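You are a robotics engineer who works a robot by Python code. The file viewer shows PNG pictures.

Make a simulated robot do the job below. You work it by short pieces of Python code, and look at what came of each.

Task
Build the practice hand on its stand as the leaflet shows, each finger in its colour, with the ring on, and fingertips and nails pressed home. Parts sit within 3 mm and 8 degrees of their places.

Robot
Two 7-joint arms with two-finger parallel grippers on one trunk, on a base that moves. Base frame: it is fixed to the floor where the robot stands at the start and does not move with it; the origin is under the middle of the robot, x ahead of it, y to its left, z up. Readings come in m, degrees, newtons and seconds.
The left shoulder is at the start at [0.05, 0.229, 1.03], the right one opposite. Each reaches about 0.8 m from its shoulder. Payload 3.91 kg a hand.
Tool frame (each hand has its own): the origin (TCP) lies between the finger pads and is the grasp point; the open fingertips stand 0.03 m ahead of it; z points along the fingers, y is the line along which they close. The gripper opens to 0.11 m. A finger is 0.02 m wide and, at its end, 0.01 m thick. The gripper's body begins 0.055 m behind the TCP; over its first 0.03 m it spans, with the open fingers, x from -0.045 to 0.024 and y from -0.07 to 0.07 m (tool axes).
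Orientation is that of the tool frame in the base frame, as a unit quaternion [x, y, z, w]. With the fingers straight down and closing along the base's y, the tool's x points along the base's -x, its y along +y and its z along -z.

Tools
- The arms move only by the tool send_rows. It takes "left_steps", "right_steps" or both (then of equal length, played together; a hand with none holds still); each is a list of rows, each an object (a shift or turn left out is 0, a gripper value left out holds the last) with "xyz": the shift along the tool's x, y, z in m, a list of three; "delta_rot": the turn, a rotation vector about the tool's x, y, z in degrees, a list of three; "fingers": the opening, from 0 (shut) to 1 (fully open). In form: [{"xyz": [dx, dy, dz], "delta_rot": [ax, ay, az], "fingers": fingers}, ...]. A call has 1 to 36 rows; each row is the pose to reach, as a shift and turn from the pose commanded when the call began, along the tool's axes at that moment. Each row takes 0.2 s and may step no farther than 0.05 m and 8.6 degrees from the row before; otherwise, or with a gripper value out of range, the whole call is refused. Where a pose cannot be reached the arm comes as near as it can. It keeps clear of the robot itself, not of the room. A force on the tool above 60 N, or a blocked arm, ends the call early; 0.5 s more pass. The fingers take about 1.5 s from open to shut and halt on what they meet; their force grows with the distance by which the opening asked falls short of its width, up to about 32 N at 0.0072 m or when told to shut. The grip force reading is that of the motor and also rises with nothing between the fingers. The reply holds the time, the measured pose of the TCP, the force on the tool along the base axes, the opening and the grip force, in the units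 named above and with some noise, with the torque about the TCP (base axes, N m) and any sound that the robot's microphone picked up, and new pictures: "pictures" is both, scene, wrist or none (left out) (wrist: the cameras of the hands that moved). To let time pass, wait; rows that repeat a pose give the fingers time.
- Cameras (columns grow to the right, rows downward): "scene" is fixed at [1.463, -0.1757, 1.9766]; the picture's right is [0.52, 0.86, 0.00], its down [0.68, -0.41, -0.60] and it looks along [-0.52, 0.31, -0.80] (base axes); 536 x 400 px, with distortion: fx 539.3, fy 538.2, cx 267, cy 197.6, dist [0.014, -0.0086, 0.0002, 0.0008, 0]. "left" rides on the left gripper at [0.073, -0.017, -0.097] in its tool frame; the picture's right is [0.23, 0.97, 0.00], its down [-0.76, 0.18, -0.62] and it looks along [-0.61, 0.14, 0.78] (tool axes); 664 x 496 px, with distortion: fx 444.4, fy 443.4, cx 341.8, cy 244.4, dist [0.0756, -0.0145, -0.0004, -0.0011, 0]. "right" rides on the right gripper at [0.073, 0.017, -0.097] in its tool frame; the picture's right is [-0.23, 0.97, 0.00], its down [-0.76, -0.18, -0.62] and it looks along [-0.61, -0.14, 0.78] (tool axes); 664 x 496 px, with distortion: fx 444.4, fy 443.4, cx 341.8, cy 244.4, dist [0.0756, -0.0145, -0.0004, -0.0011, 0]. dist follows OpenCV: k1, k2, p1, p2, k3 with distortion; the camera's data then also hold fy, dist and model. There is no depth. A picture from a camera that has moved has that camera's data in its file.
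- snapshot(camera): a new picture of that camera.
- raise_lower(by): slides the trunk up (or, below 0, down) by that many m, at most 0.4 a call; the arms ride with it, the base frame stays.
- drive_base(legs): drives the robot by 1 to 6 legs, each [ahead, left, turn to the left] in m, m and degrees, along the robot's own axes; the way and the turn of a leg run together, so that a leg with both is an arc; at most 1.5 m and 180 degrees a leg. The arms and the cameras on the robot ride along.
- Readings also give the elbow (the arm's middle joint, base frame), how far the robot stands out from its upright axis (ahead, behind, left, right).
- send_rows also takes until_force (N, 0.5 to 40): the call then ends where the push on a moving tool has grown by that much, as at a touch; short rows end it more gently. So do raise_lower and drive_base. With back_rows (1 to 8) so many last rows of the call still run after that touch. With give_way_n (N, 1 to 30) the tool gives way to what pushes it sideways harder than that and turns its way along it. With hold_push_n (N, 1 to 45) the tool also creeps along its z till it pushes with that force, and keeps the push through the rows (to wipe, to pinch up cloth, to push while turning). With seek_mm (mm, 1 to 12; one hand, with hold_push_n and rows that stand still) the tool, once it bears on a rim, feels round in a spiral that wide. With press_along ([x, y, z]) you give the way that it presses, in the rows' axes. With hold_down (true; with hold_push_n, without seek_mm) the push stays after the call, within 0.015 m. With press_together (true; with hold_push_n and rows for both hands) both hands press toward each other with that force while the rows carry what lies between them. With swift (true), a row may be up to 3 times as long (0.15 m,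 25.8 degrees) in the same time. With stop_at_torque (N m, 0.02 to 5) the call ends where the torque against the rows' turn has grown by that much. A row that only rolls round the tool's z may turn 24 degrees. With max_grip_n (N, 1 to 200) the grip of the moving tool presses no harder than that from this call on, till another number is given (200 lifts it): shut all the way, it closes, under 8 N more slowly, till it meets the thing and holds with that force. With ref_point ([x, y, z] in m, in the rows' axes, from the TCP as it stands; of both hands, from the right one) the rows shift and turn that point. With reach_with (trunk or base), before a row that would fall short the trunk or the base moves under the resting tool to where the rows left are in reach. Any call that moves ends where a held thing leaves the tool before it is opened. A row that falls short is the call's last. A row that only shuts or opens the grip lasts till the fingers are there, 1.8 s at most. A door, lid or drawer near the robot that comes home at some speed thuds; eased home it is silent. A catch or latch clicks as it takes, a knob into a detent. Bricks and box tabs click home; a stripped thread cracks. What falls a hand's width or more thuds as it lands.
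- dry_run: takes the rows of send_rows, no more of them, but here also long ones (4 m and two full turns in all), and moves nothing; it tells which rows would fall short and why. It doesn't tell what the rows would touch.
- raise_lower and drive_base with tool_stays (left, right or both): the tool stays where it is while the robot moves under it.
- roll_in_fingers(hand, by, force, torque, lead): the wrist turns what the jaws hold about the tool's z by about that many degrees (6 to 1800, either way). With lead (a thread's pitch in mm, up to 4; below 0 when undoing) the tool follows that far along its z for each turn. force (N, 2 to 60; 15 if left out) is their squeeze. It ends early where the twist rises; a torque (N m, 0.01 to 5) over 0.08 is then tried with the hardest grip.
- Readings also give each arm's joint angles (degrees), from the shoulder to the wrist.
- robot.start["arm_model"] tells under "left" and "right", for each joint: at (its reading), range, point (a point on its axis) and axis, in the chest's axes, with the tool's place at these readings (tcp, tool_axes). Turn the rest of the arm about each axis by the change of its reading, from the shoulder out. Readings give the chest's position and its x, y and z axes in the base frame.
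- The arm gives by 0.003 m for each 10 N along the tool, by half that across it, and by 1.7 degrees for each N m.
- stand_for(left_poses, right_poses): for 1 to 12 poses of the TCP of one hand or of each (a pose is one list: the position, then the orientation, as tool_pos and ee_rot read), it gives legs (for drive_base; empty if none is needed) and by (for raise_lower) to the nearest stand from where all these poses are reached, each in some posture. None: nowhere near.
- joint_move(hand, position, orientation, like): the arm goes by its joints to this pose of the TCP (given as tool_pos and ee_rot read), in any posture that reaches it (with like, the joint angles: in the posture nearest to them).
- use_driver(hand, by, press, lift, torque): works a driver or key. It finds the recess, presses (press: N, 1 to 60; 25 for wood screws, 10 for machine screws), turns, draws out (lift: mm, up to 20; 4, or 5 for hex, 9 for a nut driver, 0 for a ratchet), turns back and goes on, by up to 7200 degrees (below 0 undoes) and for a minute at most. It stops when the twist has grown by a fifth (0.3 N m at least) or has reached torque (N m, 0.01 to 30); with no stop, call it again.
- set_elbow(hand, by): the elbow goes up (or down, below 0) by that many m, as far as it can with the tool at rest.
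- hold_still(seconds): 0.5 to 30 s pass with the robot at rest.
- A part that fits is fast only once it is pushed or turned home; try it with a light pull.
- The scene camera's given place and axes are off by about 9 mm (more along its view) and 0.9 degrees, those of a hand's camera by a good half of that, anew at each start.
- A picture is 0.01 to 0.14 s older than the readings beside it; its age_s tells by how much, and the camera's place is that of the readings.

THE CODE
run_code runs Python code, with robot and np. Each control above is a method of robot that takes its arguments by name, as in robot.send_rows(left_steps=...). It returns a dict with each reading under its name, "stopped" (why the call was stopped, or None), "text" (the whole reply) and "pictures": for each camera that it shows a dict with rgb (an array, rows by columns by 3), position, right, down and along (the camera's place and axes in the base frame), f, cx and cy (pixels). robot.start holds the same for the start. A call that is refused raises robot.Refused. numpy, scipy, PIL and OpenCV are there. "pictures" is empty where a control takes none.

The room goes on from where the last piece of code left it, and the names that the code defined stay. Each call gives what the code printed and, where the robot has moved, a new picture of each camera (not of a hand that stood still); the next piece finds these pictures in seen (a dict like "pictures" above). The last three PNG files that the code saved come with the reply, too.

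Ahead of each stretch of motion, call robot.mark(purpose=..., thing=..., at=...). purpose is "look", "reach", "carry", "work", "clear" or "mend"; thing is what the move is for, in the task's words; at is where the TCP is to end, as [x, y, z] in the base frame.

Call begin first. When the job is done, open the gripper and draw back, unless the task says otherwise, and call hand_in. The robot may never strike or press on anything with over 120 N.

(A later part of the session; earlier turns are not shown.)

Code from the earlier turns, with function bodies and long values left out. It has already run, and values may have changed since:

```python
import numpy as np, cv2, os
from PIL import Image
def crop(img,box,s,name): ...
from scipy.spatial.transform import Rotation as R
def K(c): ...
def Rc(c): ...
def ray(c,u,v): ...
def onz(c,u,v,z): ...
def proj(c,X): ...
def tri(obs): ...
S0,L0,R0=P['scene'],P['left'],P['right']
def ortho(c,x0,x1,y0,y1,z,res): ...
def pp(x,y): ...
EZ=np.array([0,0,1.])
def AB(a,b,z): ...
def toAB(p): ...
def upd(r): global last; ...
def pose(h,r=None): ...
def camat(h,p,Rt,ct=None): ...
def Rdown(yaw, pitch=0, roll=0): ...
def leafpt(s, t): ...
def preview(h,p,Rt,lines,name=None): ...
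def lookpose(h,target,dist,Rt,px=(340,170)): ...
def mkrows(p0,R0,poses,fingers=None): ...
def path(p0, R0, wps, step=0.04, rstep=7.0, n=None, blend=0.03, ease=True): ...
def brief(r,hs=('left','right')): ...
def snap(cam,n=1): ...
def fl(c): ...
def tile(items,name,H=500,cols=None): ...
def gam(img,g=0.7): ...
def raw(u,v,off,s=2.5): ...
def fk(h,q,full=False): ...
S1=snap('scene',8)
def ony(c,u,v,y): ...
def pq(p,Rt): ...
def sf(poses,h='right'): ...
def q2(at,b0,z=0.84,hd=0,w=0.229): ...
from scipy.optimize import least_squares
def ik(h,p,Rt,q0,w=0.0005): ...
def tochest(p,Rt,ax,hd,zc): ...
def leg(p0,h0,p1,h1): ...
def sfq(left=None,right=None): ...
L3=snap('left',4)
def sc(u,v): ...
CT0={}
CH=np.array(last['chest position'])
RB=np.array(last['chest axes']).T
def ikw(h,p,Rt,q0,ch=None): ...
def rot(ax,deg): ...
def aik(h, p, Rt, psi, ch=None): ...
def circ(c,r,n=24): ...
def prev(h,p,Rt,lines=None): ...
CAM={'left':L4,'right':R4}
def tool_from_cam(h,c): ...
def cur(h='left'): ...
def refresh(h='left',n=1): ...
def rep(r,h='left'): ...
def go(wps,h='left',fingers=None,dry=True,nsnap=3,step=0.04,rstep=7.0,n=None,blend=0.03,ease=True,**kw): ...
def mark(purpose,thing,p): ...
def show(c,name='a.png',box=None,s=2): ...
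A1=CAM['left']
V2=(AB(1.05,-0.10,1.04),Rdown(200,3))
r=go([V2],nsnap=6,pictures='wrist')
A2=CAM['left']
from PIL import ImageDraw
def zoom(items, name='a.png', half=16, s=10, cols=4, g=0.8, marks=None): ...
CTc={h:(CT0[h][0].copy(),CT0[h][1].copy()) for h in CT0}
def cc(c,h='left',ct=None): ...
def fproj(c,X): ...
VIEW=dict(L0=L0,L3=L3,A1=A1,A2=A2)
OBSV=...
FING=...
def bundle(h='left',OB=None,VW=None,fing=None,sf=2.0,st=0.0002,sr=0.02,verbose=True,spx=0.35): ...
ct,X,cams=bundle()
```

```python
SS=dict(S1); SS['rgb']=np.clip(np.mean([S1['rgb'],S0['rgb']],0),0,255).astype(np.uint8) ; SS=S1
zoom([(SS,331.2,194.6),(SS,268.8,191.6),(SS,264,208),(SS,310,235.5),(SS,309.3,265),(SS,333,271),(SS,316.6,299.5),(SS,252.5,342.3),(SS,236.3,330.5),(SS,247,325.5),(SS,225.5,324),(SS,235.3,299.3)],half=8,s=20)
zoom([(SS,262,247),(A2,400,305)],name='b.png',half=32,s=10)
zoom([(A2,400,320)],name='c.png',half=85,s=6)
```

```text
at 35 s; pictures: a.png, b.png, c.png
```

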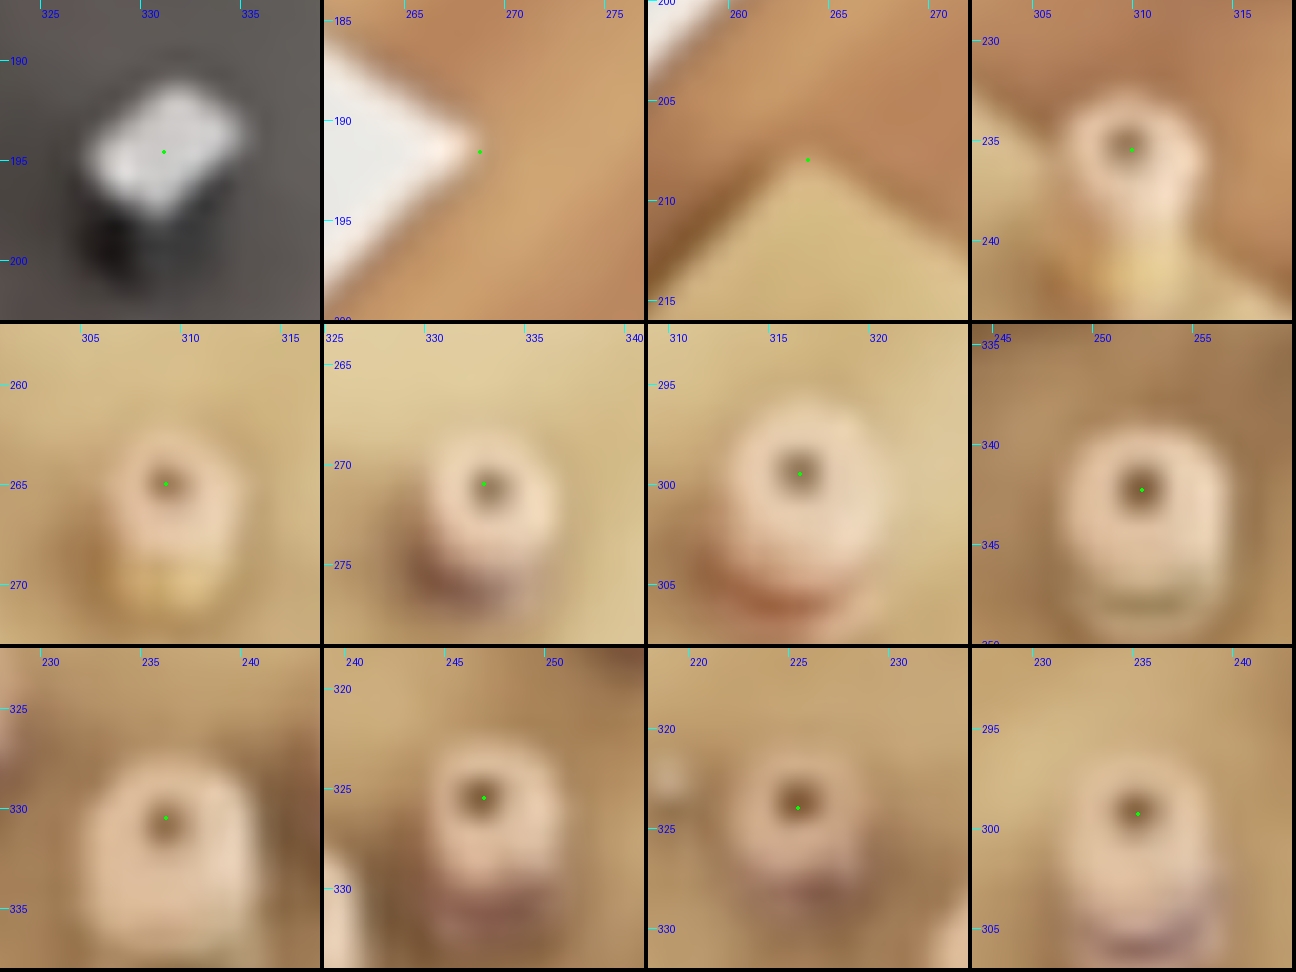

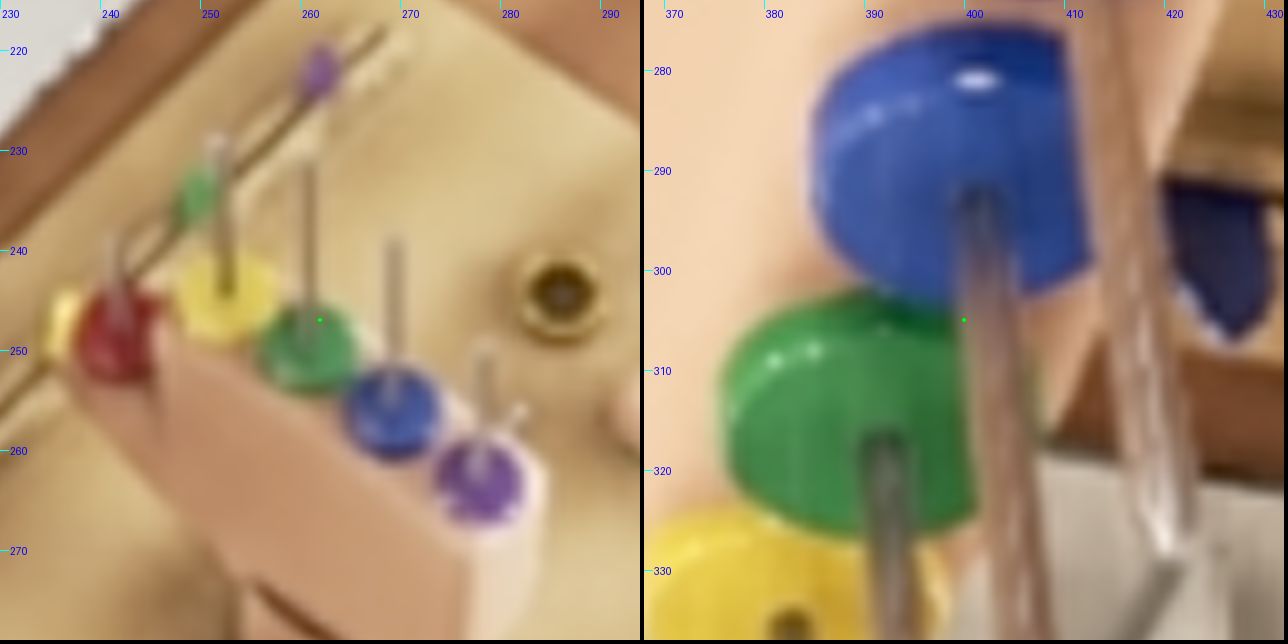

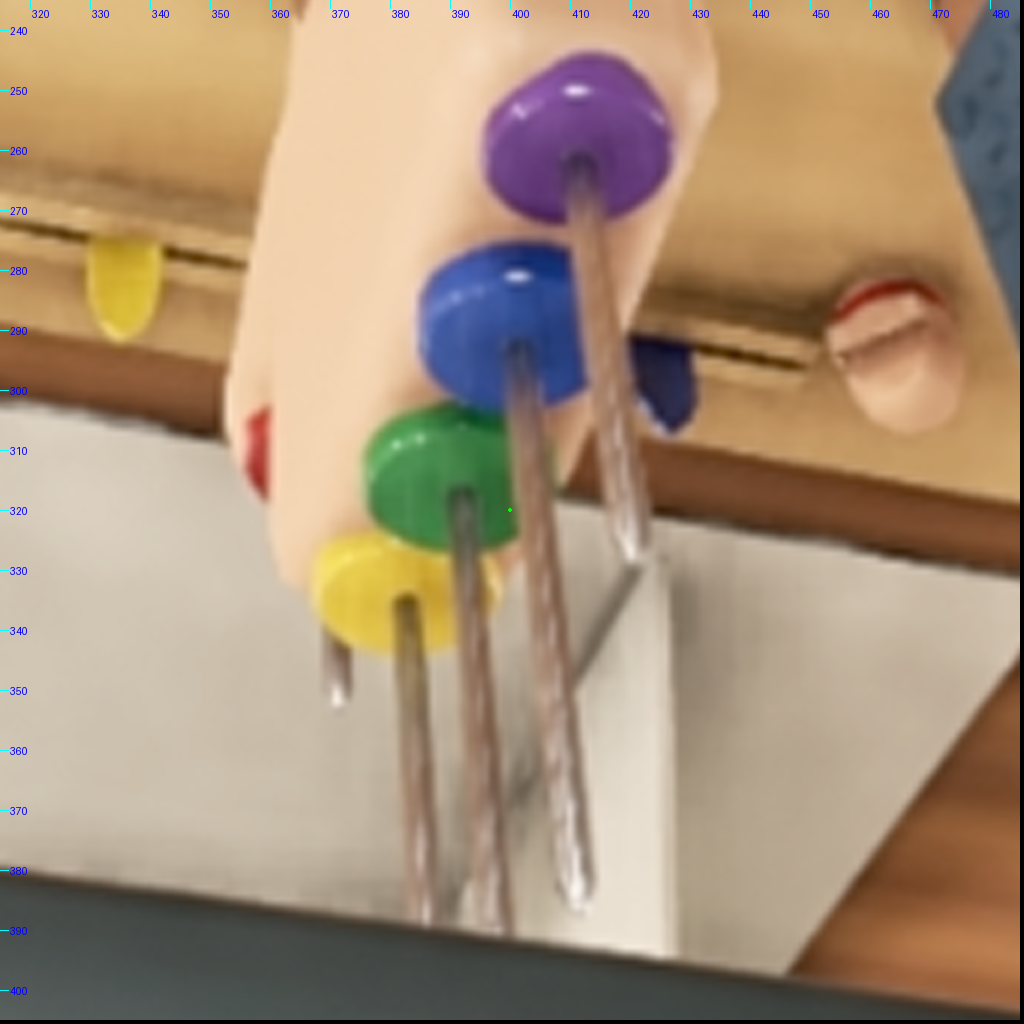

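```python
def hole(c,u,v,rad=7):
    g=c['rgb'].astype(float).sum(2); u0,v0=int(round(u)),int(round(v))
    for _ in range(2):
        ys,xs=np.mgrid[v0-rad:v0+rad+1,u0-rad:u0+rad+1]; ok=(xs>=0)&(ys>=0)&(xs<g.shape[1])&(ys<g.shape[0])&((xs-u0)**2+(ys-v0)**2<=rad*rad)
        val=g[ys[ok],xs[ok]]; hi=np.percentile(val,75); lo=val.min(); w=np.clip((0.75*hi+0.25*lo-val)/(0.5*(hi-lo)),0,1)
        uu,vv=(w*xs[ok]).sum()/w.sum(),(w*ys[ok]).sum()/w.sum(); u0,v0=int(round(uu)),int(round(vv))
    return float(uu),float(vv)
H2={n:hole(A2,*uv,rad=6) for n,uv in dict(b2=(269,37),r1=(407,50),g2=(595,162),g1=(581,215),p1=(546,192),p2=(541,229)).items()}; print(H2)
SO=dict(peg=(331.1,194.4),leafc=(268.9,191.3),trayc=(264,207.7),y1=(309.8,235.2),y2=(309.3,265),b2=(333.2,271.2),r1=(316.6,299.3),g2=(252.5,342.2),g1=(236.3,330.7),p1=(246.9,325.5),p2=(225.5,323.7),
 dp=(277.9,262.3),db=(269.4,255.4),dg=(261,249.3),dy=(252.7,244),tp=(278.6,249.3),tb=(269.5,238),tr=(242,238))
AO=dict(H2); AO.update(dp=(412,262),db=(401.2,293),dg=(392,317.5),dy=(382.7,335.5),tp=(420.7,328.5),tb=(411.6,387),tr=(371.3,352.8))
cA2=cc(A2)
def scam(x):
    c=dict(SS); M=Rc(SS).T@R.from_rotvec(np.radians(x[3:6])).as_matrix(); c.update(position=SS['position']+x[:3]*1e-3,right=M[:,0],down=M[:,1],along=M[:,2]); return c
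def res(x):
    c=scam(x); out=[x[:3]/9,x[3:]/0.9]
    for n,uv in SO.items():
        Xn=X[n] if n in X else tri([(c,*uv),(cA2,*AO[n])])[0]
        out.append((fproj(c,Xn)[0]-uv)/0.3)
    return np.concatenate(out)
s=least_squares(res,np.zeros(6)); SC=scam(s.x); print(s.x,s.cost)
for n in AO: Xn,e=tri([(SC,*SO[n]),(cA2,*AO[n])]); print(n,toAB(Xn),e)
for n,uv,a_ in (('dr',(242,248.5),None),('tg',(260.8,230.3),None),('ty',(252,228.5),None)):
    for z in ((0.87,0.875,0.88,0.885) if n=='dr' else (0.98,0.99,1.0,1.01)): print(n,toAB(onz(SC,*uv,z)))
print('b1',toAB(onz(SC,235.3,299.1,0.824)))
```

```text
{'b2': (269.21541520251526, 36.89418808951359), 'r1': (406.39992127533947, 50.423292658925405), 'g2': (594.8350289761752, 161.62657222579952), 'g1': (581.1545231273025, 215.41537044617274), 'p1': (546.2815838426787, 193.1929311719373), 'p2': (540.8923990292946, 227.12107817646043)}
[ 2.475  -7.7055 -9.1961  0.1785 -0.0463 -0.5961] 3.654971323043384
b2 [ 1.0302 -0.0554  0.8118] [0.0002, 0.0002]
r1 [ 1.0465 -0.1458  0.8204] [0.0002, 0.0002]
g2 [ 0.9981 -0.3189  0.8129] [0.0005, 0.0005]
g1 [ 0.9575 -0.3267  0.8289] [0.0005, 0.0005]
p1 [ 0.963  -0.2977  0.8145] [0.0004, 0.0004]
p2 [ 0.919  -0.322   0.8006] [0.0005, 0.0005]
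dp [ 0.95   -0.1736  0.9194] [0.0003, 0.0003]
db [ 0.9255 -0.1741  0.9244] [0.0001, 0.0001]
dg [ 0.9016 -0.175   0.9264] [0.0, 0.0]
dy [ 0.8772 -0.1755  0.9241] [0.0001, 0.0001]
tp [ 0.9499 -0.173   0.9737] [0.0004, 0.0004]
tb [ 0.925  -0.174   0.9949] [0.0003, 0.0003]
tr [ 0.8448 -0.176   0.9172] [0.0002, 0.0002]
dr [ 0.8429 -0.1762  0.87  ]
dr [ 0.8451 -0.1784  0.875 ]
dr [ 0.8473 -0.1806  0.88  ]
dr [ 0.8494 -0.1828  0.885 ]
tg [ 0.8912 -0.1632  0.98  ]
tg [ 0.8955 -0.1682  0.99  ]
tg [ 0.8999 -0.1733  1.    ]
tg [ 0.9042 -0.1783  1.01  ]
ty [ 0.8733 -0.172   0.98  ]
ty [ 0.8778 -0.177   0.99  ]
ty [ 0.8823 -0.182   1.    ]
ty [ 0.8869 -0.1869  1.01  ]
b1 [ 0.9027 -0.2691  0.824 ]
at 35 s; pictures: none, as the robot has not moved
```

```python
cA1=cc(A1)
def bil(img,u,v): return cv2.remap(img.astype(np.float32),np.asarray(u,np.float32).reshape(1,-1),np.asarray(v,np.float32).reshape(1,-1),cv2.INTER_LINEAR)[0]
def edge_pts(c,p0,p1,n=10,w=3,ch=None,sign=0):
    g=c['rgb'].astype(np.float32); g=g.mean(2) if ch is None else g@np.array(ch,np.float32)
    p0,p1=np.array(p0,float),np.array(p1,float); d=(p1-p0)/np.linalg.norm(p1-p0); nn=np.array([-d[1],d[0]]); out=[]
    ts=np.arange(-w,w+0.01,0.1)
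    for s in np.linspace(0,1,n):
        q=p0+s*(p1-p0); pr=bil(g,q[0]+ts*nn[0],q[1]+ts*nn[1]); gr=np.convolve(np.gradient(pr),np.ones(7)/7,'same'); gr=np.abs(gr) if sign==0 else np.clip(sign*gr,0,None)
        k=gr.argmax(); m=(gr>0.5*gr[k])&(np.abs(ts-ts[k])<1.6); out.append(q+nn*(ts[m]*gr[m]).sum()/gr[m].sum())
    return np.array(out)
zp=X['peg'][2]
for nm,a_,b_ in (('far',(299,239),(318,237.3)),('near',(297,224.6),(315,223)),('left',(294,229),(295.6,236)),('right',(319.3,226),(321,234))):
    e=edge_pts(A1,a_,b_); w=np.array([toAB(onz(cA1,*q,zp)) for q in e]); d=np.linalg.svd(w[:,:2]-w[:,:2].mean(0))[2][0]
    print(nm,w.mean(0),np.degrees(np.arctan2(d[1],d[0]))%180)
for nm,a_,b_ in (('far',(1,161.2),(21,166.8)),('near',(1,148.8),(19,153.6))):
    e=edge_pts(A2,a_,b_); w=np.array([toAB(onz(cA2,*q,zp)) for q in e]); d=np.linalg.svd(w[:,:2]-w[:,:2].mean(0))[2][0]
    print('A2',nm,w.mean(0),np.degrees(np.arctan2(d[1],d[0]))%180)
SV=snap('scene',6); SVc=dict(SC); SVc['rgb']=SV['rgb']
p,Rt=cur()
def box(lo,hi): 
    c=np.array([[x,y,z] for x in(lo[0],hi[0]) for y in(lo[1],hi[1]) for z in(lo[2],hi[2])]); return [c[[i,j]] for i in range(8) for j in range(i) if bin(i^j).count('1')==1]
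Ls=[fproj(SC,p+e@Rt.T) for e in box((0.065,-0.033,-0.125),(0.105,0.007,-0.085))+box((-0.045,-0.07,-0.085),(0.024,0.07,-0.055))]
zoom([(SV,365,205,fproj(SC,[cA2['position']]),Ls)],half=50,s=10,g=0.6)
# wrist outline
zoom([(A2,390,205,[],[fproj(cA2,circ((0.9136,-0.1745,z),0.021)) for z in(0.785,0.815)])],name='b.png',half=50,s=10)
```

```text
far [0.884  0.1301 0.8187] 84.6424253416858
near [0.8962 0.1287 0.8187] 84.49169378574679
left [0.8906 0.1386 0.8187] 175.934503256483
right [0.8891 0.1207 0.8187] 176.22410334148756
A2 far [0.8851 0.1297 0.8187] 83.4680444953309
A2 near [0.8974 0.1276 0.8187] 86.00766587121774
at 35 s; pictures: a.png, b.png
```

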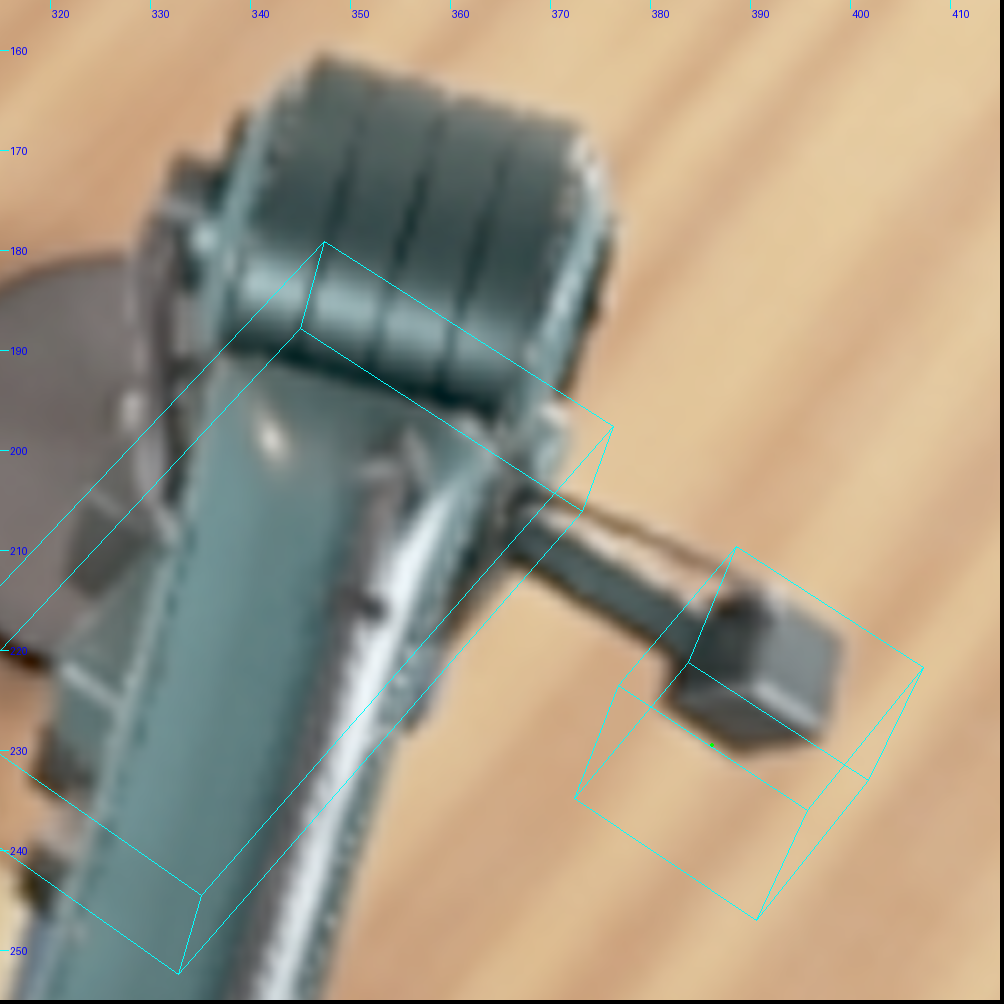

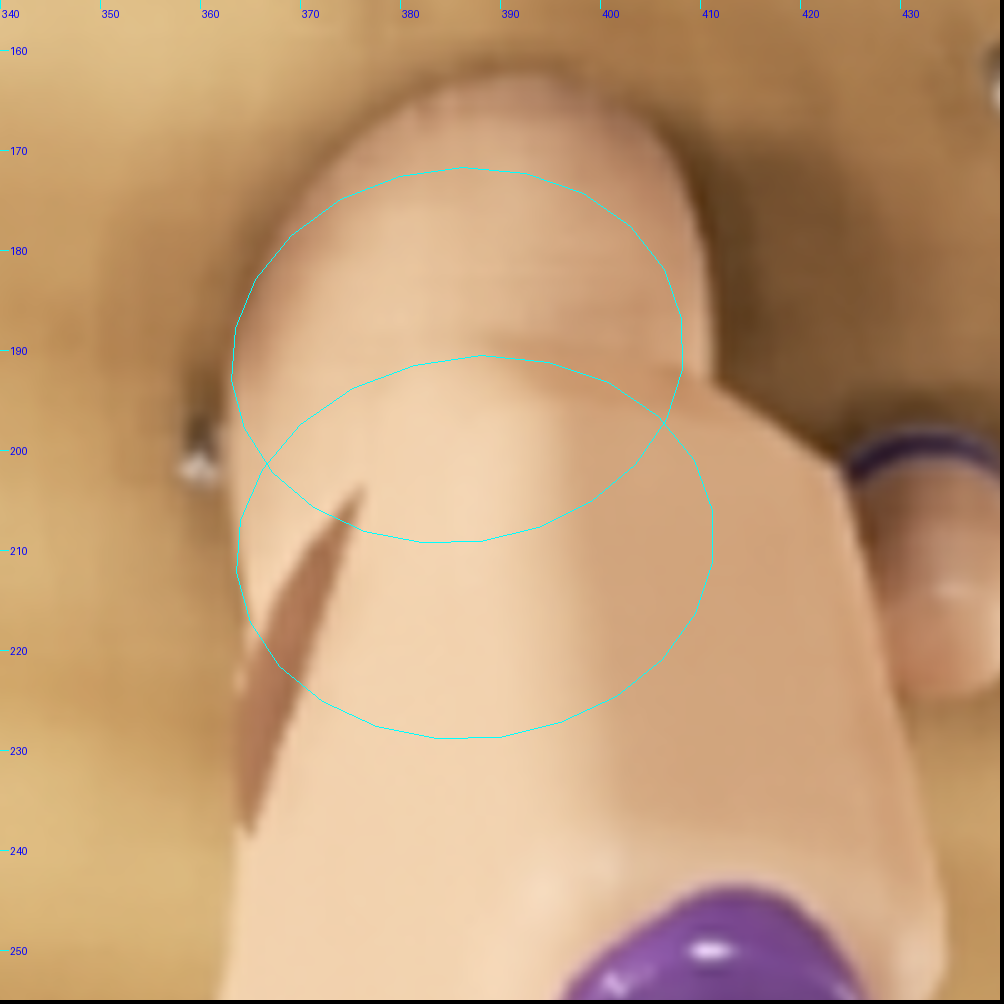

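```python
def sdbox(P_,lo,hi):
    d=np.maximum(np.maximum(np.array(lo)-P_,P_-np.array(hi)),0); return np.linalg.norm(d,axis=1)
def clearance(p,Rt,W,w=0.11,h='left'):
    # W: (N,4) points with radius; returns distances of fingers / body / camera / wrist
    Q=(W[:,:3]-p)@Rt; r_=W[:,3]; sg=-1 if h=='left' else 1; Qm=Q*[1,-sg,1]
    f=np.minimum(sdbox(Q,(-.01,w/2,-.055),(.01,w/2+.014,.03)),sdbox(Q,(-.01,-w/2-.014,-.055),(.01,-w/2,.03)))
    b=np.minimum(sdbox(Q,(-.045,-.07,-.085),(.024,.07,-.055)),sdbox(Q,(-.045,-.07,-.14),(.04,.07,-.085)))
    c=sdbox(Qm,(.04,-.035,-.135),(.105,.003,-.088)); wr=np.linalg.norm(Q-[0,0,-.19],axis=1)-0.06
    return np.array([(x-r_).min() for x in(f,b,c,wr)])
def rodpts(a,b,z0,z1,r_): return np.array([np.r_[AB(a,b,z),r_] for z in np.arange(z0,z1+1e-6,0.002)])
Wpalm=np.vstack([rodpts(*x,0.0016) for x in((0.95,-0.1736,0.92,0.974),(0.9255,-0.174,0.92,0.995),(0.9016,-0.175,0.92,1.003),(0.8772,-0.1755,0.92,0.99),(0.8448,-0.176,0.87,0.918))]+[rodpts(a,-0.1745,0.83,0.906,0.015) for a in np.linspace(0.878,0.95,8)])
SEG=dict(r1=(1.0465,-0.1458,0.8204),y1=(0.9266,-0.0148,0.8215),g1=(0.9575,-0.3267,0.8289),b1=(0.9027,-0.2691,0.824),p1=(0.963,-0.2977,0.8145),y2=(0.9743,-0.0766,0.8076),g2=(0.9981,-0.3189,0.8129),b2=(1.0302,-0.0554,0.8118),p2=(0.919,-0.322,0.802))
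Wseg=np.vstack([rodpts(a,b,0.785,z-0.005,0.011) for a,b,z in SEG.values()])
PG=(AB(0.938,-0.174,0.893),Rdown(200.9,62)); PP=(AB(0.985,-0.172,0.945),Rdown(200.9,48))
p0,R0_=cur(); ps=path(p0,R0_,[PP,PG])
for p,Rt in ps: print(toAB(p),clearance(p,Rt,np.vstack([Wpalm,Wseg])).round(3),round(np.linalg.norm(p-0.19*Rt[:,2]-(CH+RB@[.05,.229,0])),3))
def lookat(h,campos,target,px=(335,175),roll=0):
    f=target-campos; f/=np.linalg.norm(f); dn=EZ-f*(f@EZ); dn/=np.linalg.norm(dn); Mf=np.array([np.cross(dn,f),dn,f]).T@rot((0,0,1),roll)
    d=np.array([(px[0]-341.8)/444.4,(px[1]-244.4)/443.4,1]); d/=np.linalg.norm(d); y=np.array([0,1.,0]); y-=d*(d@y); y/=np.linalg.norm(y)
    Mc=Mf@np.array([np.cross(y,d),y,d]); Rt=Mc@CT0[h][1].T; return campos-Rt@CT0[h][0],Rt
OBS=lookat('right',AB(1.215,0.265,1.02),AB(0.89,0.14,0.925),px=(340,185)); print(toAB(OBS[0]),toAB(OBS[0]-0.19*OBS[1][:,2]))
for psi in (0,30,60,90): print(psi,[(np.round(q).astype(int).tolist(),int(m),el) for q,m,el in aik('right',*OBS,psi)])
hand=[circ((0.89,0.13,0.793),0.075),circ((0.89,0.13,0.819),0.009)]+[np.array([AB(0.89,b,0.93),AB(0.89,b,1.05)]) for b in(0.094,0.118,0.142,0.166)]+[np.array([AB(0.89,0.2,0.88),AB(0.89,0.2,0.96)])]
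Image.fromarray(prev('right',*OBS,hand)).save('a.png')
print(robot.dry_run(left_steps=mkrows(p0,R0_,ps))['text'])
print(robot.dry_run(right_steps=mkrows(*cur('right'),path(*cur('right'),[OBS])))['text'])
```

```text
[ 1.0445 -0.1059  1.0331] [0.086 0.126 0.211 0.214] 0.307
[ 1.035  -0.1164  1.0191] [0.07  0.117 0.195 0.204] 0.292
[ 1.0256 -0.1269  1.0051] [0.056 0.108 0.179 0.194] 0.277
[ 1.0161 -0.1374  0.991 ] [0.047 0.098 0.163 0.181] 0.265
[ 1.0066 -0.1479  0.977 ] [0.043 0.087 0.149 0.168] 0.257
[ 0.9971 -0.1584  0.963 ] [0.044 0.075 0.137 0.155] 0.253
[ 0.9868 -0.1665  0.9488] [0.04  0.063 0.127 0.142] 0.255
[ 0.9691 -0.1725  0.9274] [0.038 0.041 0.088 0.122] 0.272
[ 0.9469 -0.1736  0.9028] [0.039 0.02  0.04  0.101] 0.3
[ 0.938 -0.174  0.893] [0.039 0.014 0.021 0.094] 0.313
[1.102 0.221 1.002] [1.2247 0.2687 1.139 ]
0 []
30 []
60 [([75, -20, -68, 55, 72, -60, -27], 3, array([1.5185, 0.2967, 1.0818])), ([75, -20, -68, 55, -108, 60, 153], 3, array([1.5185, 0.2967, 1.0818]))]
90 [([89, -17, -91, 55, 98, -46, -26], 5, array([1.522 , 0.313 , 1.1439])), ([89, -17, -91, 55, -82, 46, 154], 5, array([1.522 , 0.313 , 1.1439]))]
every row is in reach
right hand would fall short: row 8, 9, 10, 11, 12 (row 8: joint 7 at its end (1 is at the shoulder); short by 0.013 m and 2.0 degrees; another posture of the arm reaches the last pose; with reach_with the robot looks for a place from which the rows are in reach)
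at 35 s; pictures: scene, a.png
```

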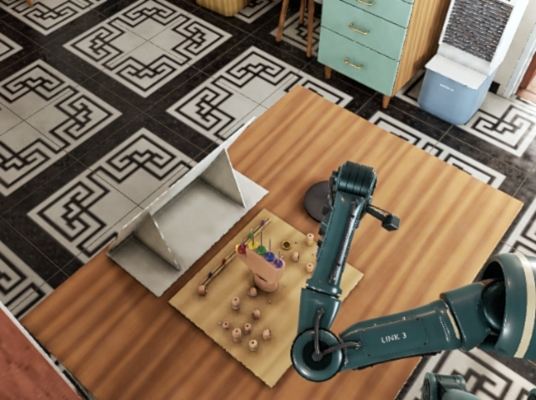

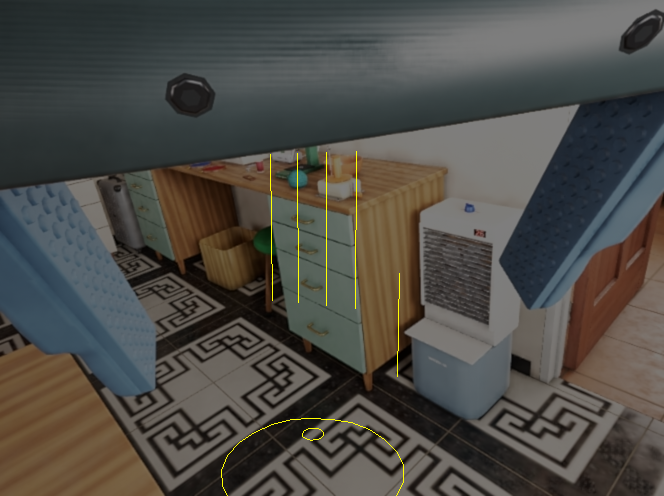

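```python
OBS=lookat('right',AB(1.225,0.26,1.02),AB(0.89,0.14,0.935),px=(335,170),roll=180); print(toAB(OBS[0]),toAB(OBS[0]-0.19*OBS[1][:,2]))
for psi in (0,30,60,90): print(psi,[(np.round(q).astype(int).tolist(),int(m),el) for q,m,el in aik('right',*OBS,psi)])
hand=[circ((0.89,0.13,0.793),0.075),circ((0.89,0.13,0.819),0.009)]+[np.array([AB(0.89,b,0.93),AB(0.89,b,1.07)]) for b in(0.094,0.118,0.142,0.166)]+[np.array([AB(0.89,0.2,0.88),AB(0.89,0.2,0.96)])]
Image.fromarray(prev('right',*OBS,hand)[::-1,::-1]).save('a.png')
pr=path(*cur('right'),[OBS]); print(len(pr))
for p,Rt in pr[::3]: print(toAB(p),toAB(p-0.19*Rt[:,2]),toAB(Rt[:,0]).round(2))
print(robot.dry_run(right_steps=mkrows(*cur('right'),pr))['text'])
```

```text
[1.1175 0.2235 0.9738] [1.2905 0.2832 0.9228]
0 [([29, -23, -35, 60, 107, -39, 67], 0, array([1.5735, 0.1824, 0.9112])), ([29, -23, -35, 60, -73, 39, -113], 0, array([1.5735, 0.1824, 0.9112]))]
30 [([40, -13, -58, 60, 148, -27, 50], 10, array([1.589 , 0.2482, 0.9276])), ([40, -13, -58, 60, -32, 27, -130], 10, array([1.589 , 0.2482, 0.9276]))]
60 [([54, -7, -81, 60, -156, -26, 16], 8, array([1.5865, 0.3014, 0.9724])), ([54, -7, -81, 60, 24, 26, -164], 7, array([1.5865, 0.3014, 0.9724]))]
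90 [([69, -8, -106, 60, -112, -37, -4], 14, array([1.5664, 0.3277, 1.0336]))]
23
[1.3739 0.4669 1.1799] [1.4518 0.4305 1.3493] [ 0.75 -0.48 -0.45]
[1.338  0.4328 1.151 ] [1.4246 0.444  1.3197] [ 0.66 -0.7  -0.29]
[1.302  0.3987 1.1221] [1.4024 0.4532 1.2739] [ 0.55 -0.83 -0.07]
[1.2661 0.3645 1.0932] [1.3833 0.4524 1.2142] [ 0.46 -0.87  0.19]
[1.2301 0.3304 1.0643] [1.3652 0.4373 1.1446] [ 0.37 -0.81  0.45]
[1.1942 0.2963 1.0355] [1.3457 0.4055 1.0702] [ 0.32 -0.66  0.68]
[1.1582 0.2621 1.0066] [1.3228 0.3567 0.9971] [ 0.3  -0.44  0.85]
[1.1223 0.228  0.9777] [1.2947 0.2927 0.9309] [ 0.32 -0.17  0.93]
every row is in reach
at 35 s; pictures: scene, a.png
```

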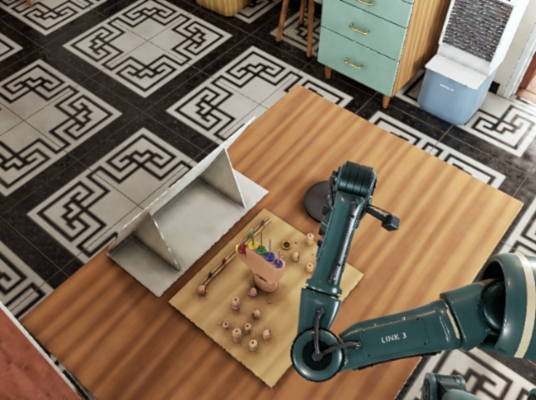

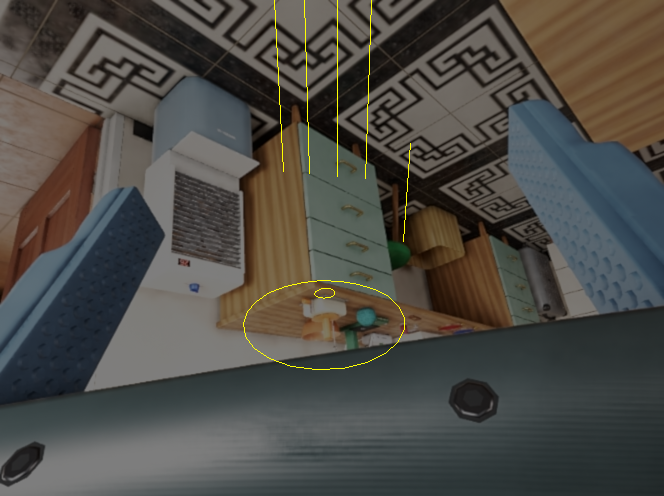

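```python
OBS=lookat('right',AB(1.225,0.26,1.02),AB(0.89,0.14,0.943),px=(335,170),roll=180)
PP=(AB(0.985,-0.172,0.955),Rdown(200.9,38))
pr=path(*cur('right'),[OBS]); pl=path(*cur(),[PP],n=len(pr))
print(np.min([clearance(p,Rt,np.vstack([Wpalm,Wseg])) for p,Rt in pl+path(*PP,[PG],n=10)],0))
rl=mkrows(*cur(),pl); rr_=mkrows(*cur('right'),pr)
t=robot.dry_run(left_steps=rl,right_steps=rr_)['text']; print(t); assert 'every row' in t
mark('reach','palm (right hand takes its watching place at the stand)',PP[0])
r=upd(robot.send_rows(left_steps=rl,right_steps=rr_)); A3=refresh('left',6); B1=refresh('right',6); rep(r); rep(r,'right')
print(toAB(cur()[0]-PP[0])*1000,toAB(cur('right')[0]-OBS[0])*1000)
show(A3)
```

```text
[0.0387 0.0138 0.021  0.0944]
every row is in reach
t 40.2 stop None | tcp [ 0.9869 -0.1718  0.954 ] rd [ 0.9857 -0.1727  0.9545] yaw -159.14 zaxis [-0.6125 -0.0249 -0.79  ] F [ 1.  -0.1  0.9] w 0.1102 g 0.0
   j [-48.9, 32.9, 69.3, 134.8, 38.9, -90.0, 43.5] el [ 1.2949 -0.3607  0.9811] chest z 1.1504 {}
t 40.2 stop None | tcp [1.1169 0.2226 0.9726] rd [1.1174 0.2221 0.9719] yaw 34.61 zaxis [-0.9038 -0.3136  0.2912] F [-1.6  0.   0.3] w 0.11 g 0.0
   j [35.4, -16.5, -48.7, 58.1, -46.7, 32.1, -125.2] el [1.5828 0.2214 0.9185] chest z 1.1504 {}
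[ 1.912   0.2231 -0.9691] [ 0.3491 -0.5698 -3.6322]
at 40 s; pictures: scene, right, left, a.png
```

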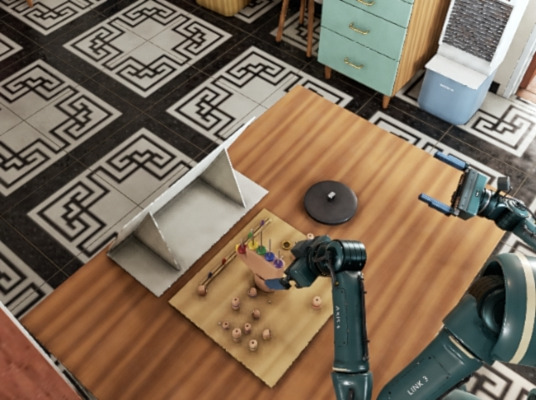

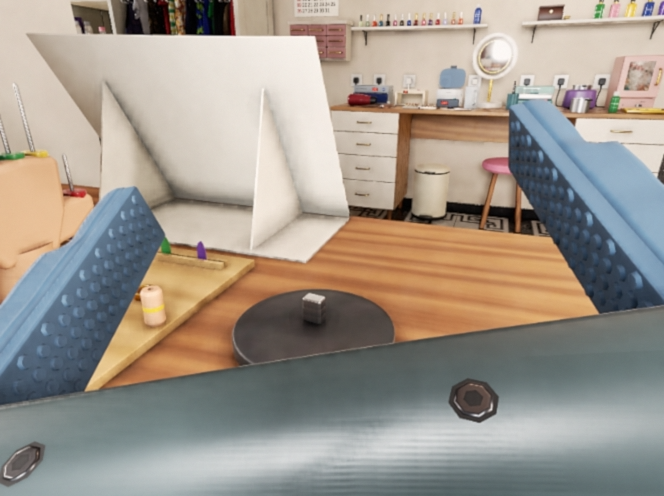

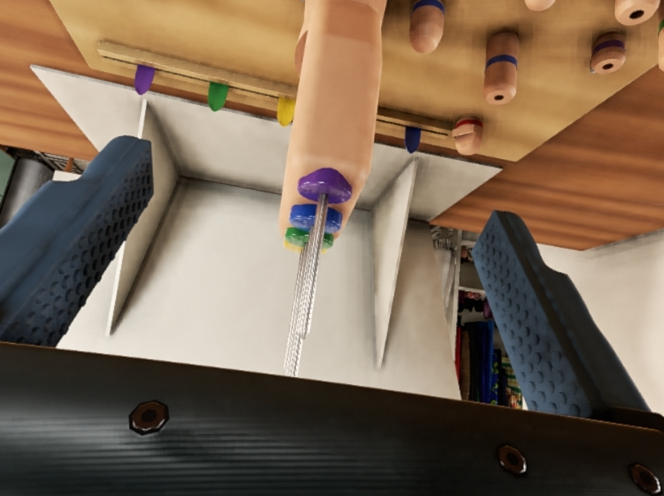

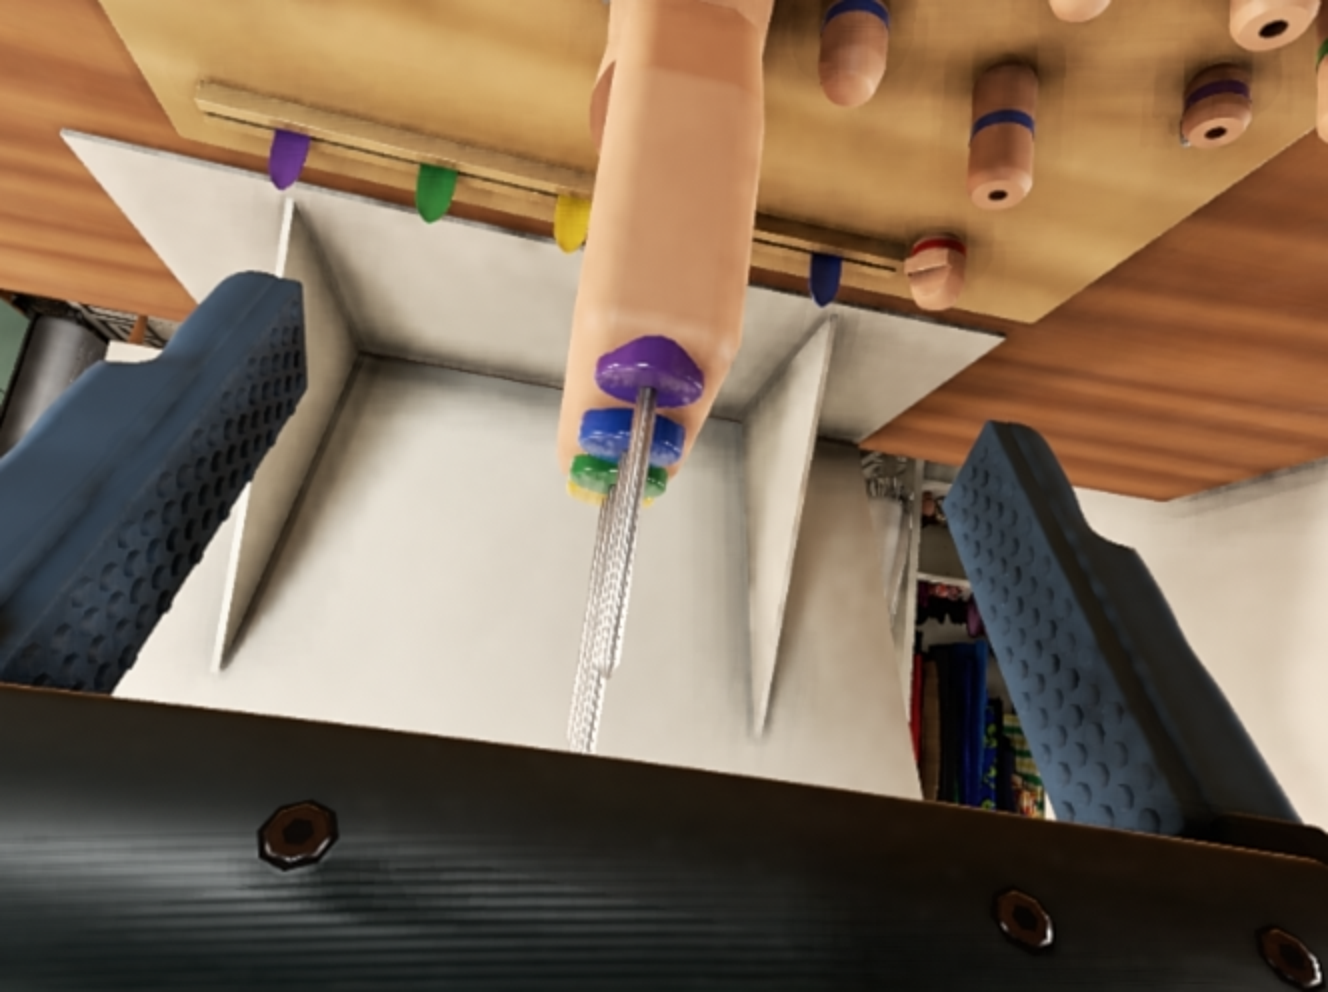

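```python
def pj(c,Xp,h='left'): return fproj(cc(c,h),Xp)[0]
print(pj(A3,X['leafc']),pj(A3,X['trayc']),pj(A3,AB(*SEG['p1'])),pj(A3,AB(*SEG['p2'])),pj(A3,AB(*SEG['b1'])),pj(A3,AB(0.95,-0.1736,0.9194)),pj(A3,AB(0.95,-0.173,0.9737)))
zoom([(A3,30,65),(A3,89,66),(A3,502,168),(A2,493,332),(A3,142,94),(A2,239,274),(L3,614,103),(A3,214,110),(A2,288,283),(A1,648,274),(A3,411,152),(A2,427,307)],half=12,s=13)
zoom([(A3,323,195),(A3,302,335),(A3,516,161),(A3,100,57),(B1,314,298),(B1,307,263),(B1,255,260),(B1,152,288)],name='b.png',half=16,s=10)
```

```text
[28.6675 62.2741] [90.606  66.2668] [637.4716  10.4989] [607.7235  61.21  ] [500.0204  93.3937] [325.237  191.7375] [302.7546 335.6902]
at 40 s; pictures: a.png, b.png
```

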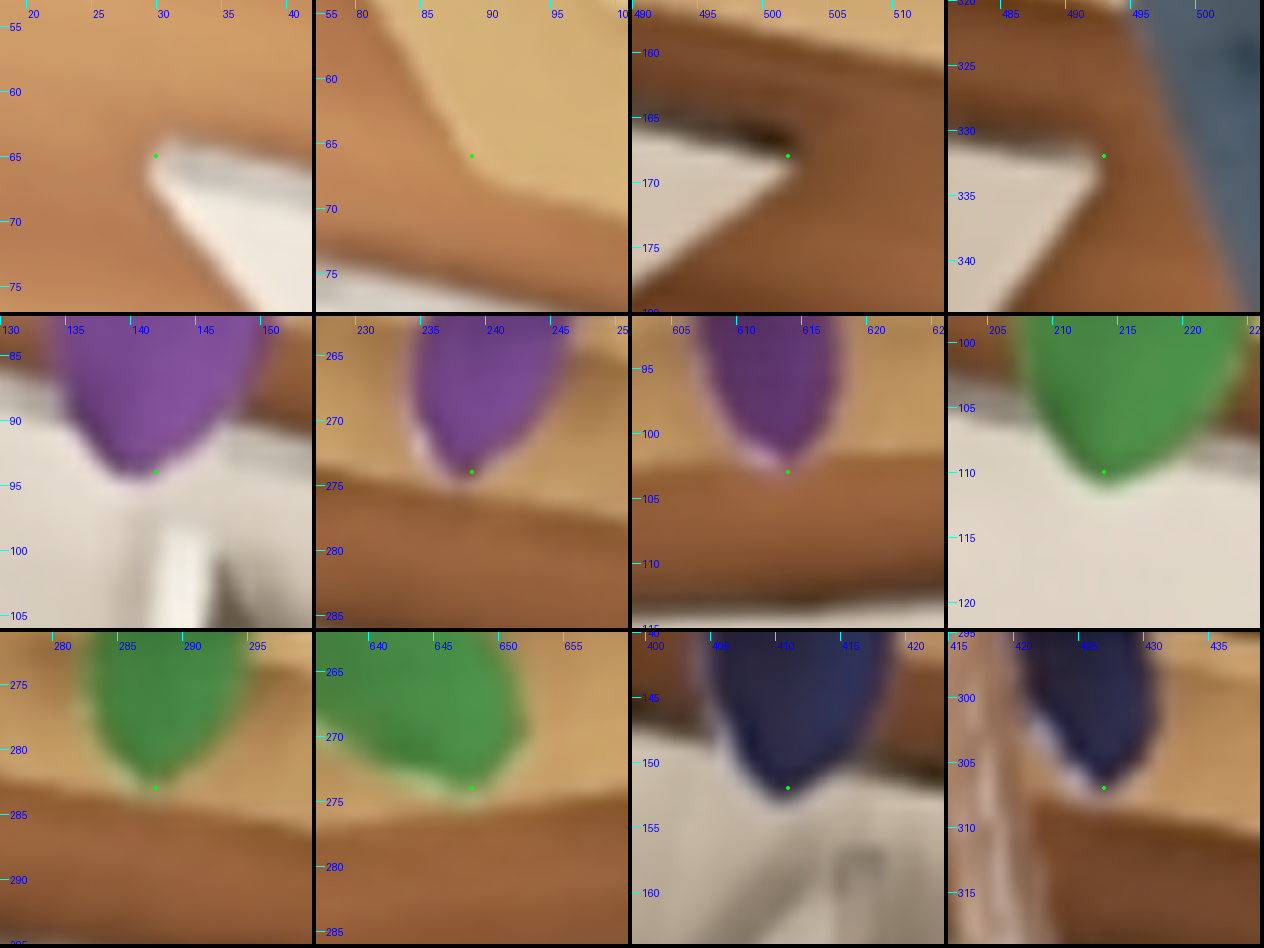

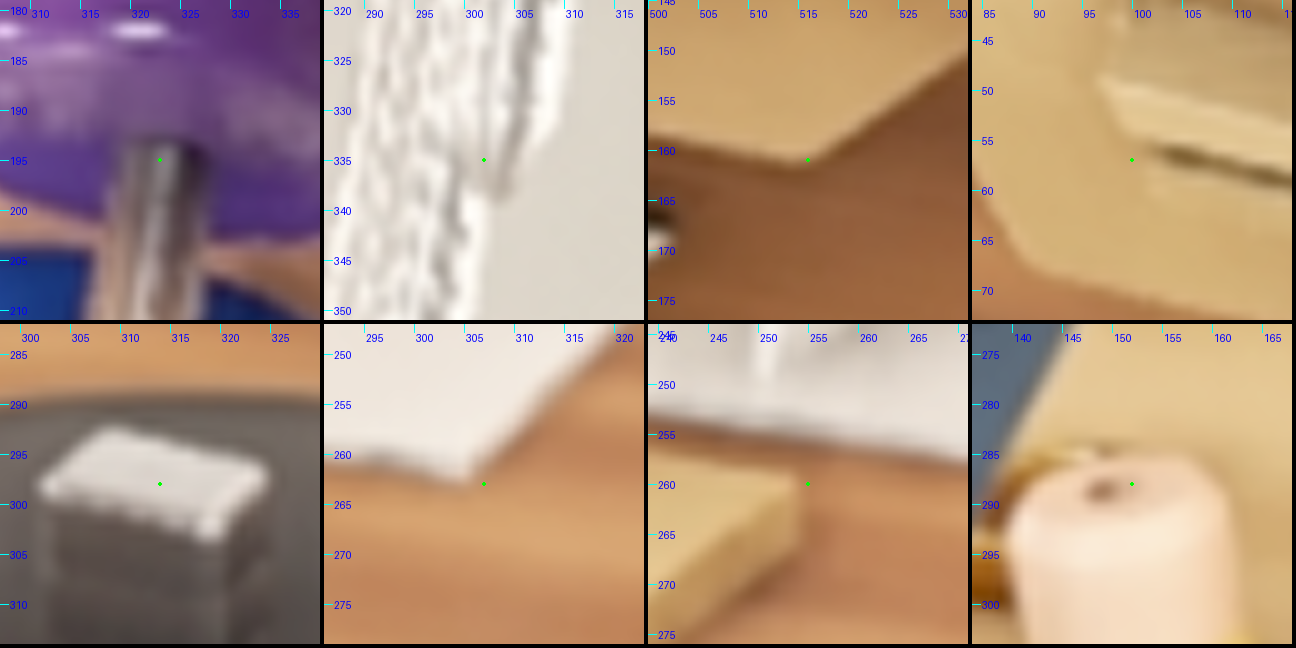

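```python
VIEW['A3']=A3
OBSV['leafc']=[('A1',429.4,322.3),('A2',143.6,273.8),('L3',508.3,117.9),('L0',286,274.5),('A3',29,66.3)]
OBSV['trayc'].append(('A3',89.6,67.6))
OBSV['leafc2']=[('A3',502.9,168.6),('A2',493.2,333)]
OBSV['np']=[('A3',140.2,94.6),('A2',238.4,274.7),('L3',613.7,102.6)]
OBSV['ng']=[('A3',214.2,111.1),('A2',287.9,283.2),('A1',648.7,274)]
OBSV['nb']=[('A3',410.5,153.2),('A2',427,307.6)]
OBSV['p1']=[('A2',*H2['p1']),('A3',*hole(A3,636,14,10))]
OBSV['p2']=[('A2',*hole(A2,541,229,5)),('A3',*hole(A3,607,66,7))]
OBSV['dp']=[('A2',412,262),('A3',323.2,194.8)]
print(OBSV['p1'],OBSV['p2'])
ct,X,cams=bundle(fing=[],verbose=False); ct,X,cams=bundle(sf=3); CTc['left']=ct
```

```text
[('A2', 546.2815838426787, 193.1929311719373), ('A3', 636.2844961916753, 14.09644847230706)] [('A2', 541.3088904203998, 229.28435561681601), ('A3', 607.3887072643653, 66.04865074527622)]
dt mm [8.8586 3.0653 1.252 ] +- [0.5885 0.5791 0.5778] dr [ 0.1944 -0.1979  0.2707] +- [0.0777 0.059  0.0449] cost 18.273222657847004 n 35
dt mm [8.28   3.6091 0.9917] +- [0.4839 0.4759 0.4708] dr [ 0.2523 -0.2386  0.2764] +- [0.0757 0.051  0.045 ] cost 21.785328643773223 n 43
peg [0.8906 0.1293 0.8203] [('A1', [0.0, -0.0]), ('L3', [-0.0, 0.0]), ('L0', [0.1, 0.0])]
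leafc [0.7348 0.0532 0.7796] [('A1', [0.2, -0.0]), ('A2', [-0.1, 0.7]), ('L3', [0.2, 0.6]), ('L0', [-0.1, -0.1]), ('A3', [-0.2, -1.0])]
trayc [ 0.7659 -0.0026  0.7866] [('A2', [-0.4, -0.2]), ('L3', [0.0, 0.1]), ('L0', [-0.0, 0.1]), ('A3', [0.3, -0.0])]
y1 [ 0.9273 -0.0146  0.823 ] [('A1', [-0.0, -0.0]), ('A2', [-0.1, 0.2]), ('L3', [0.0, -0.1])]
y2 [ 0.9748 -0.0763  0.8087] [('A1', [0.0, 0.1]), ('A2', [0.0, -0.1])]
pin1 [ 0.9561 -0.0365  0.7954] [('A1', [0.0, 0.0]), ('A2', [0.0, -0.1])]
pin2 [ 0.901  -0.0366  0.7945] [('A1', [-0.1, 0.1]), ('A2', [-0.0, 0.0]), ('L3', [0.2, -0.0])]
pin3 [ 0.9022 -0.0944  0.796 ] [('A1', [-0.0, -0.0]), ('A2', [-0.0, 0.0])]
leafc2 [ 0.739  -0.3669  0.781 ] [('A3', [0.0, 0.0]), ('A2', [-0.1, -0.0])]
np [ 0.8007 -0.0525  0.8176] [('A3', [0.2, 0.1]), ('A2', [-0.5, 0.0]), ('L3', [0.1, -0.2])]
ng [ 0.8017 -0.1027  0.8183] [('A3', [0.2, 0.5]), ('A2', [-0.2, 0.0]), ('A1', [-0.2, -0.5])]
nb [ 0.8016 -0.2527  0.8176] [('A3', [-0.1, -0.0]), ('A2', [0.1, 0.0])]
p1 [ 0.9628 -0.2976  0.8156] [('A2', [0.3, 0.0]), ('A3', [-0.2, -0.1])]
p2 [ 0.9201 -0.3211  0.8057] [('A2', [0.5, 0.0]), ('A3', [-0.2, -0.1])]
dp [ 0.9512 -0.1728  0.9209] [('A2', [-0.3, -0.2]), ('A3', [0.2, 0.1])]
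A1 [ 0.03  0.05 -0.17] [ 0.007 -0.004  0.002]
A2 [-0.05  0.3   0.24] [ 0.005  0.012 -0.005]
A3 [-0.1  -0.12 -0.1 ] [-0.002 -0.004 -0.003]
L0 [ 0.   -0.02  0.01] [-0.001 -0.001 -0.   ]
L3 [ 0.12 -0.16  0.03] [-0.012 -0.004  0.015]
fing [[4.0, 1.3], [3.9, 1.3], [-1.2, 0.5], [-0.9, 3.6]]
at 40 s; pictures: none, as the robot has not moved
```

```python
PG=(AB(0.940,-0.1731,0.895),Rdown(200.9,62))
mark('reach','palm',PG[0])
r=go([PG],fingers=lambda s:1-0.55*min(1,s*1.1),step=0.018,rstep=5,until_force=None) if False else go([PG],fingers=lambda s:1-0.55*min(1,s*1.1),step=0.018,rstep=5)
A4=CAM['left']; show(A4)
```

```text
t 42.0 stop None | tcp [ 0.9389 -0.1731  0.8961] rd [ 0.9378 -0.174   0.8962] yaw -158.98 zaxis [-0.8838 -0.0219 -0.4673] F [-0.2 -0.   0.1] w 0.0495 g 0.1
   j [-42.2, 18.9, 52.1, 126.4, 3.8, -54.6, 45.8] el [ 1.3539 -0.3284  0.9296] chest z 1.1499 {}
   err [-1.0877  0.0258  1.0571] mm [0.13 0.2  0.12]
at 42 s; pictures: scene, left, a.png
```

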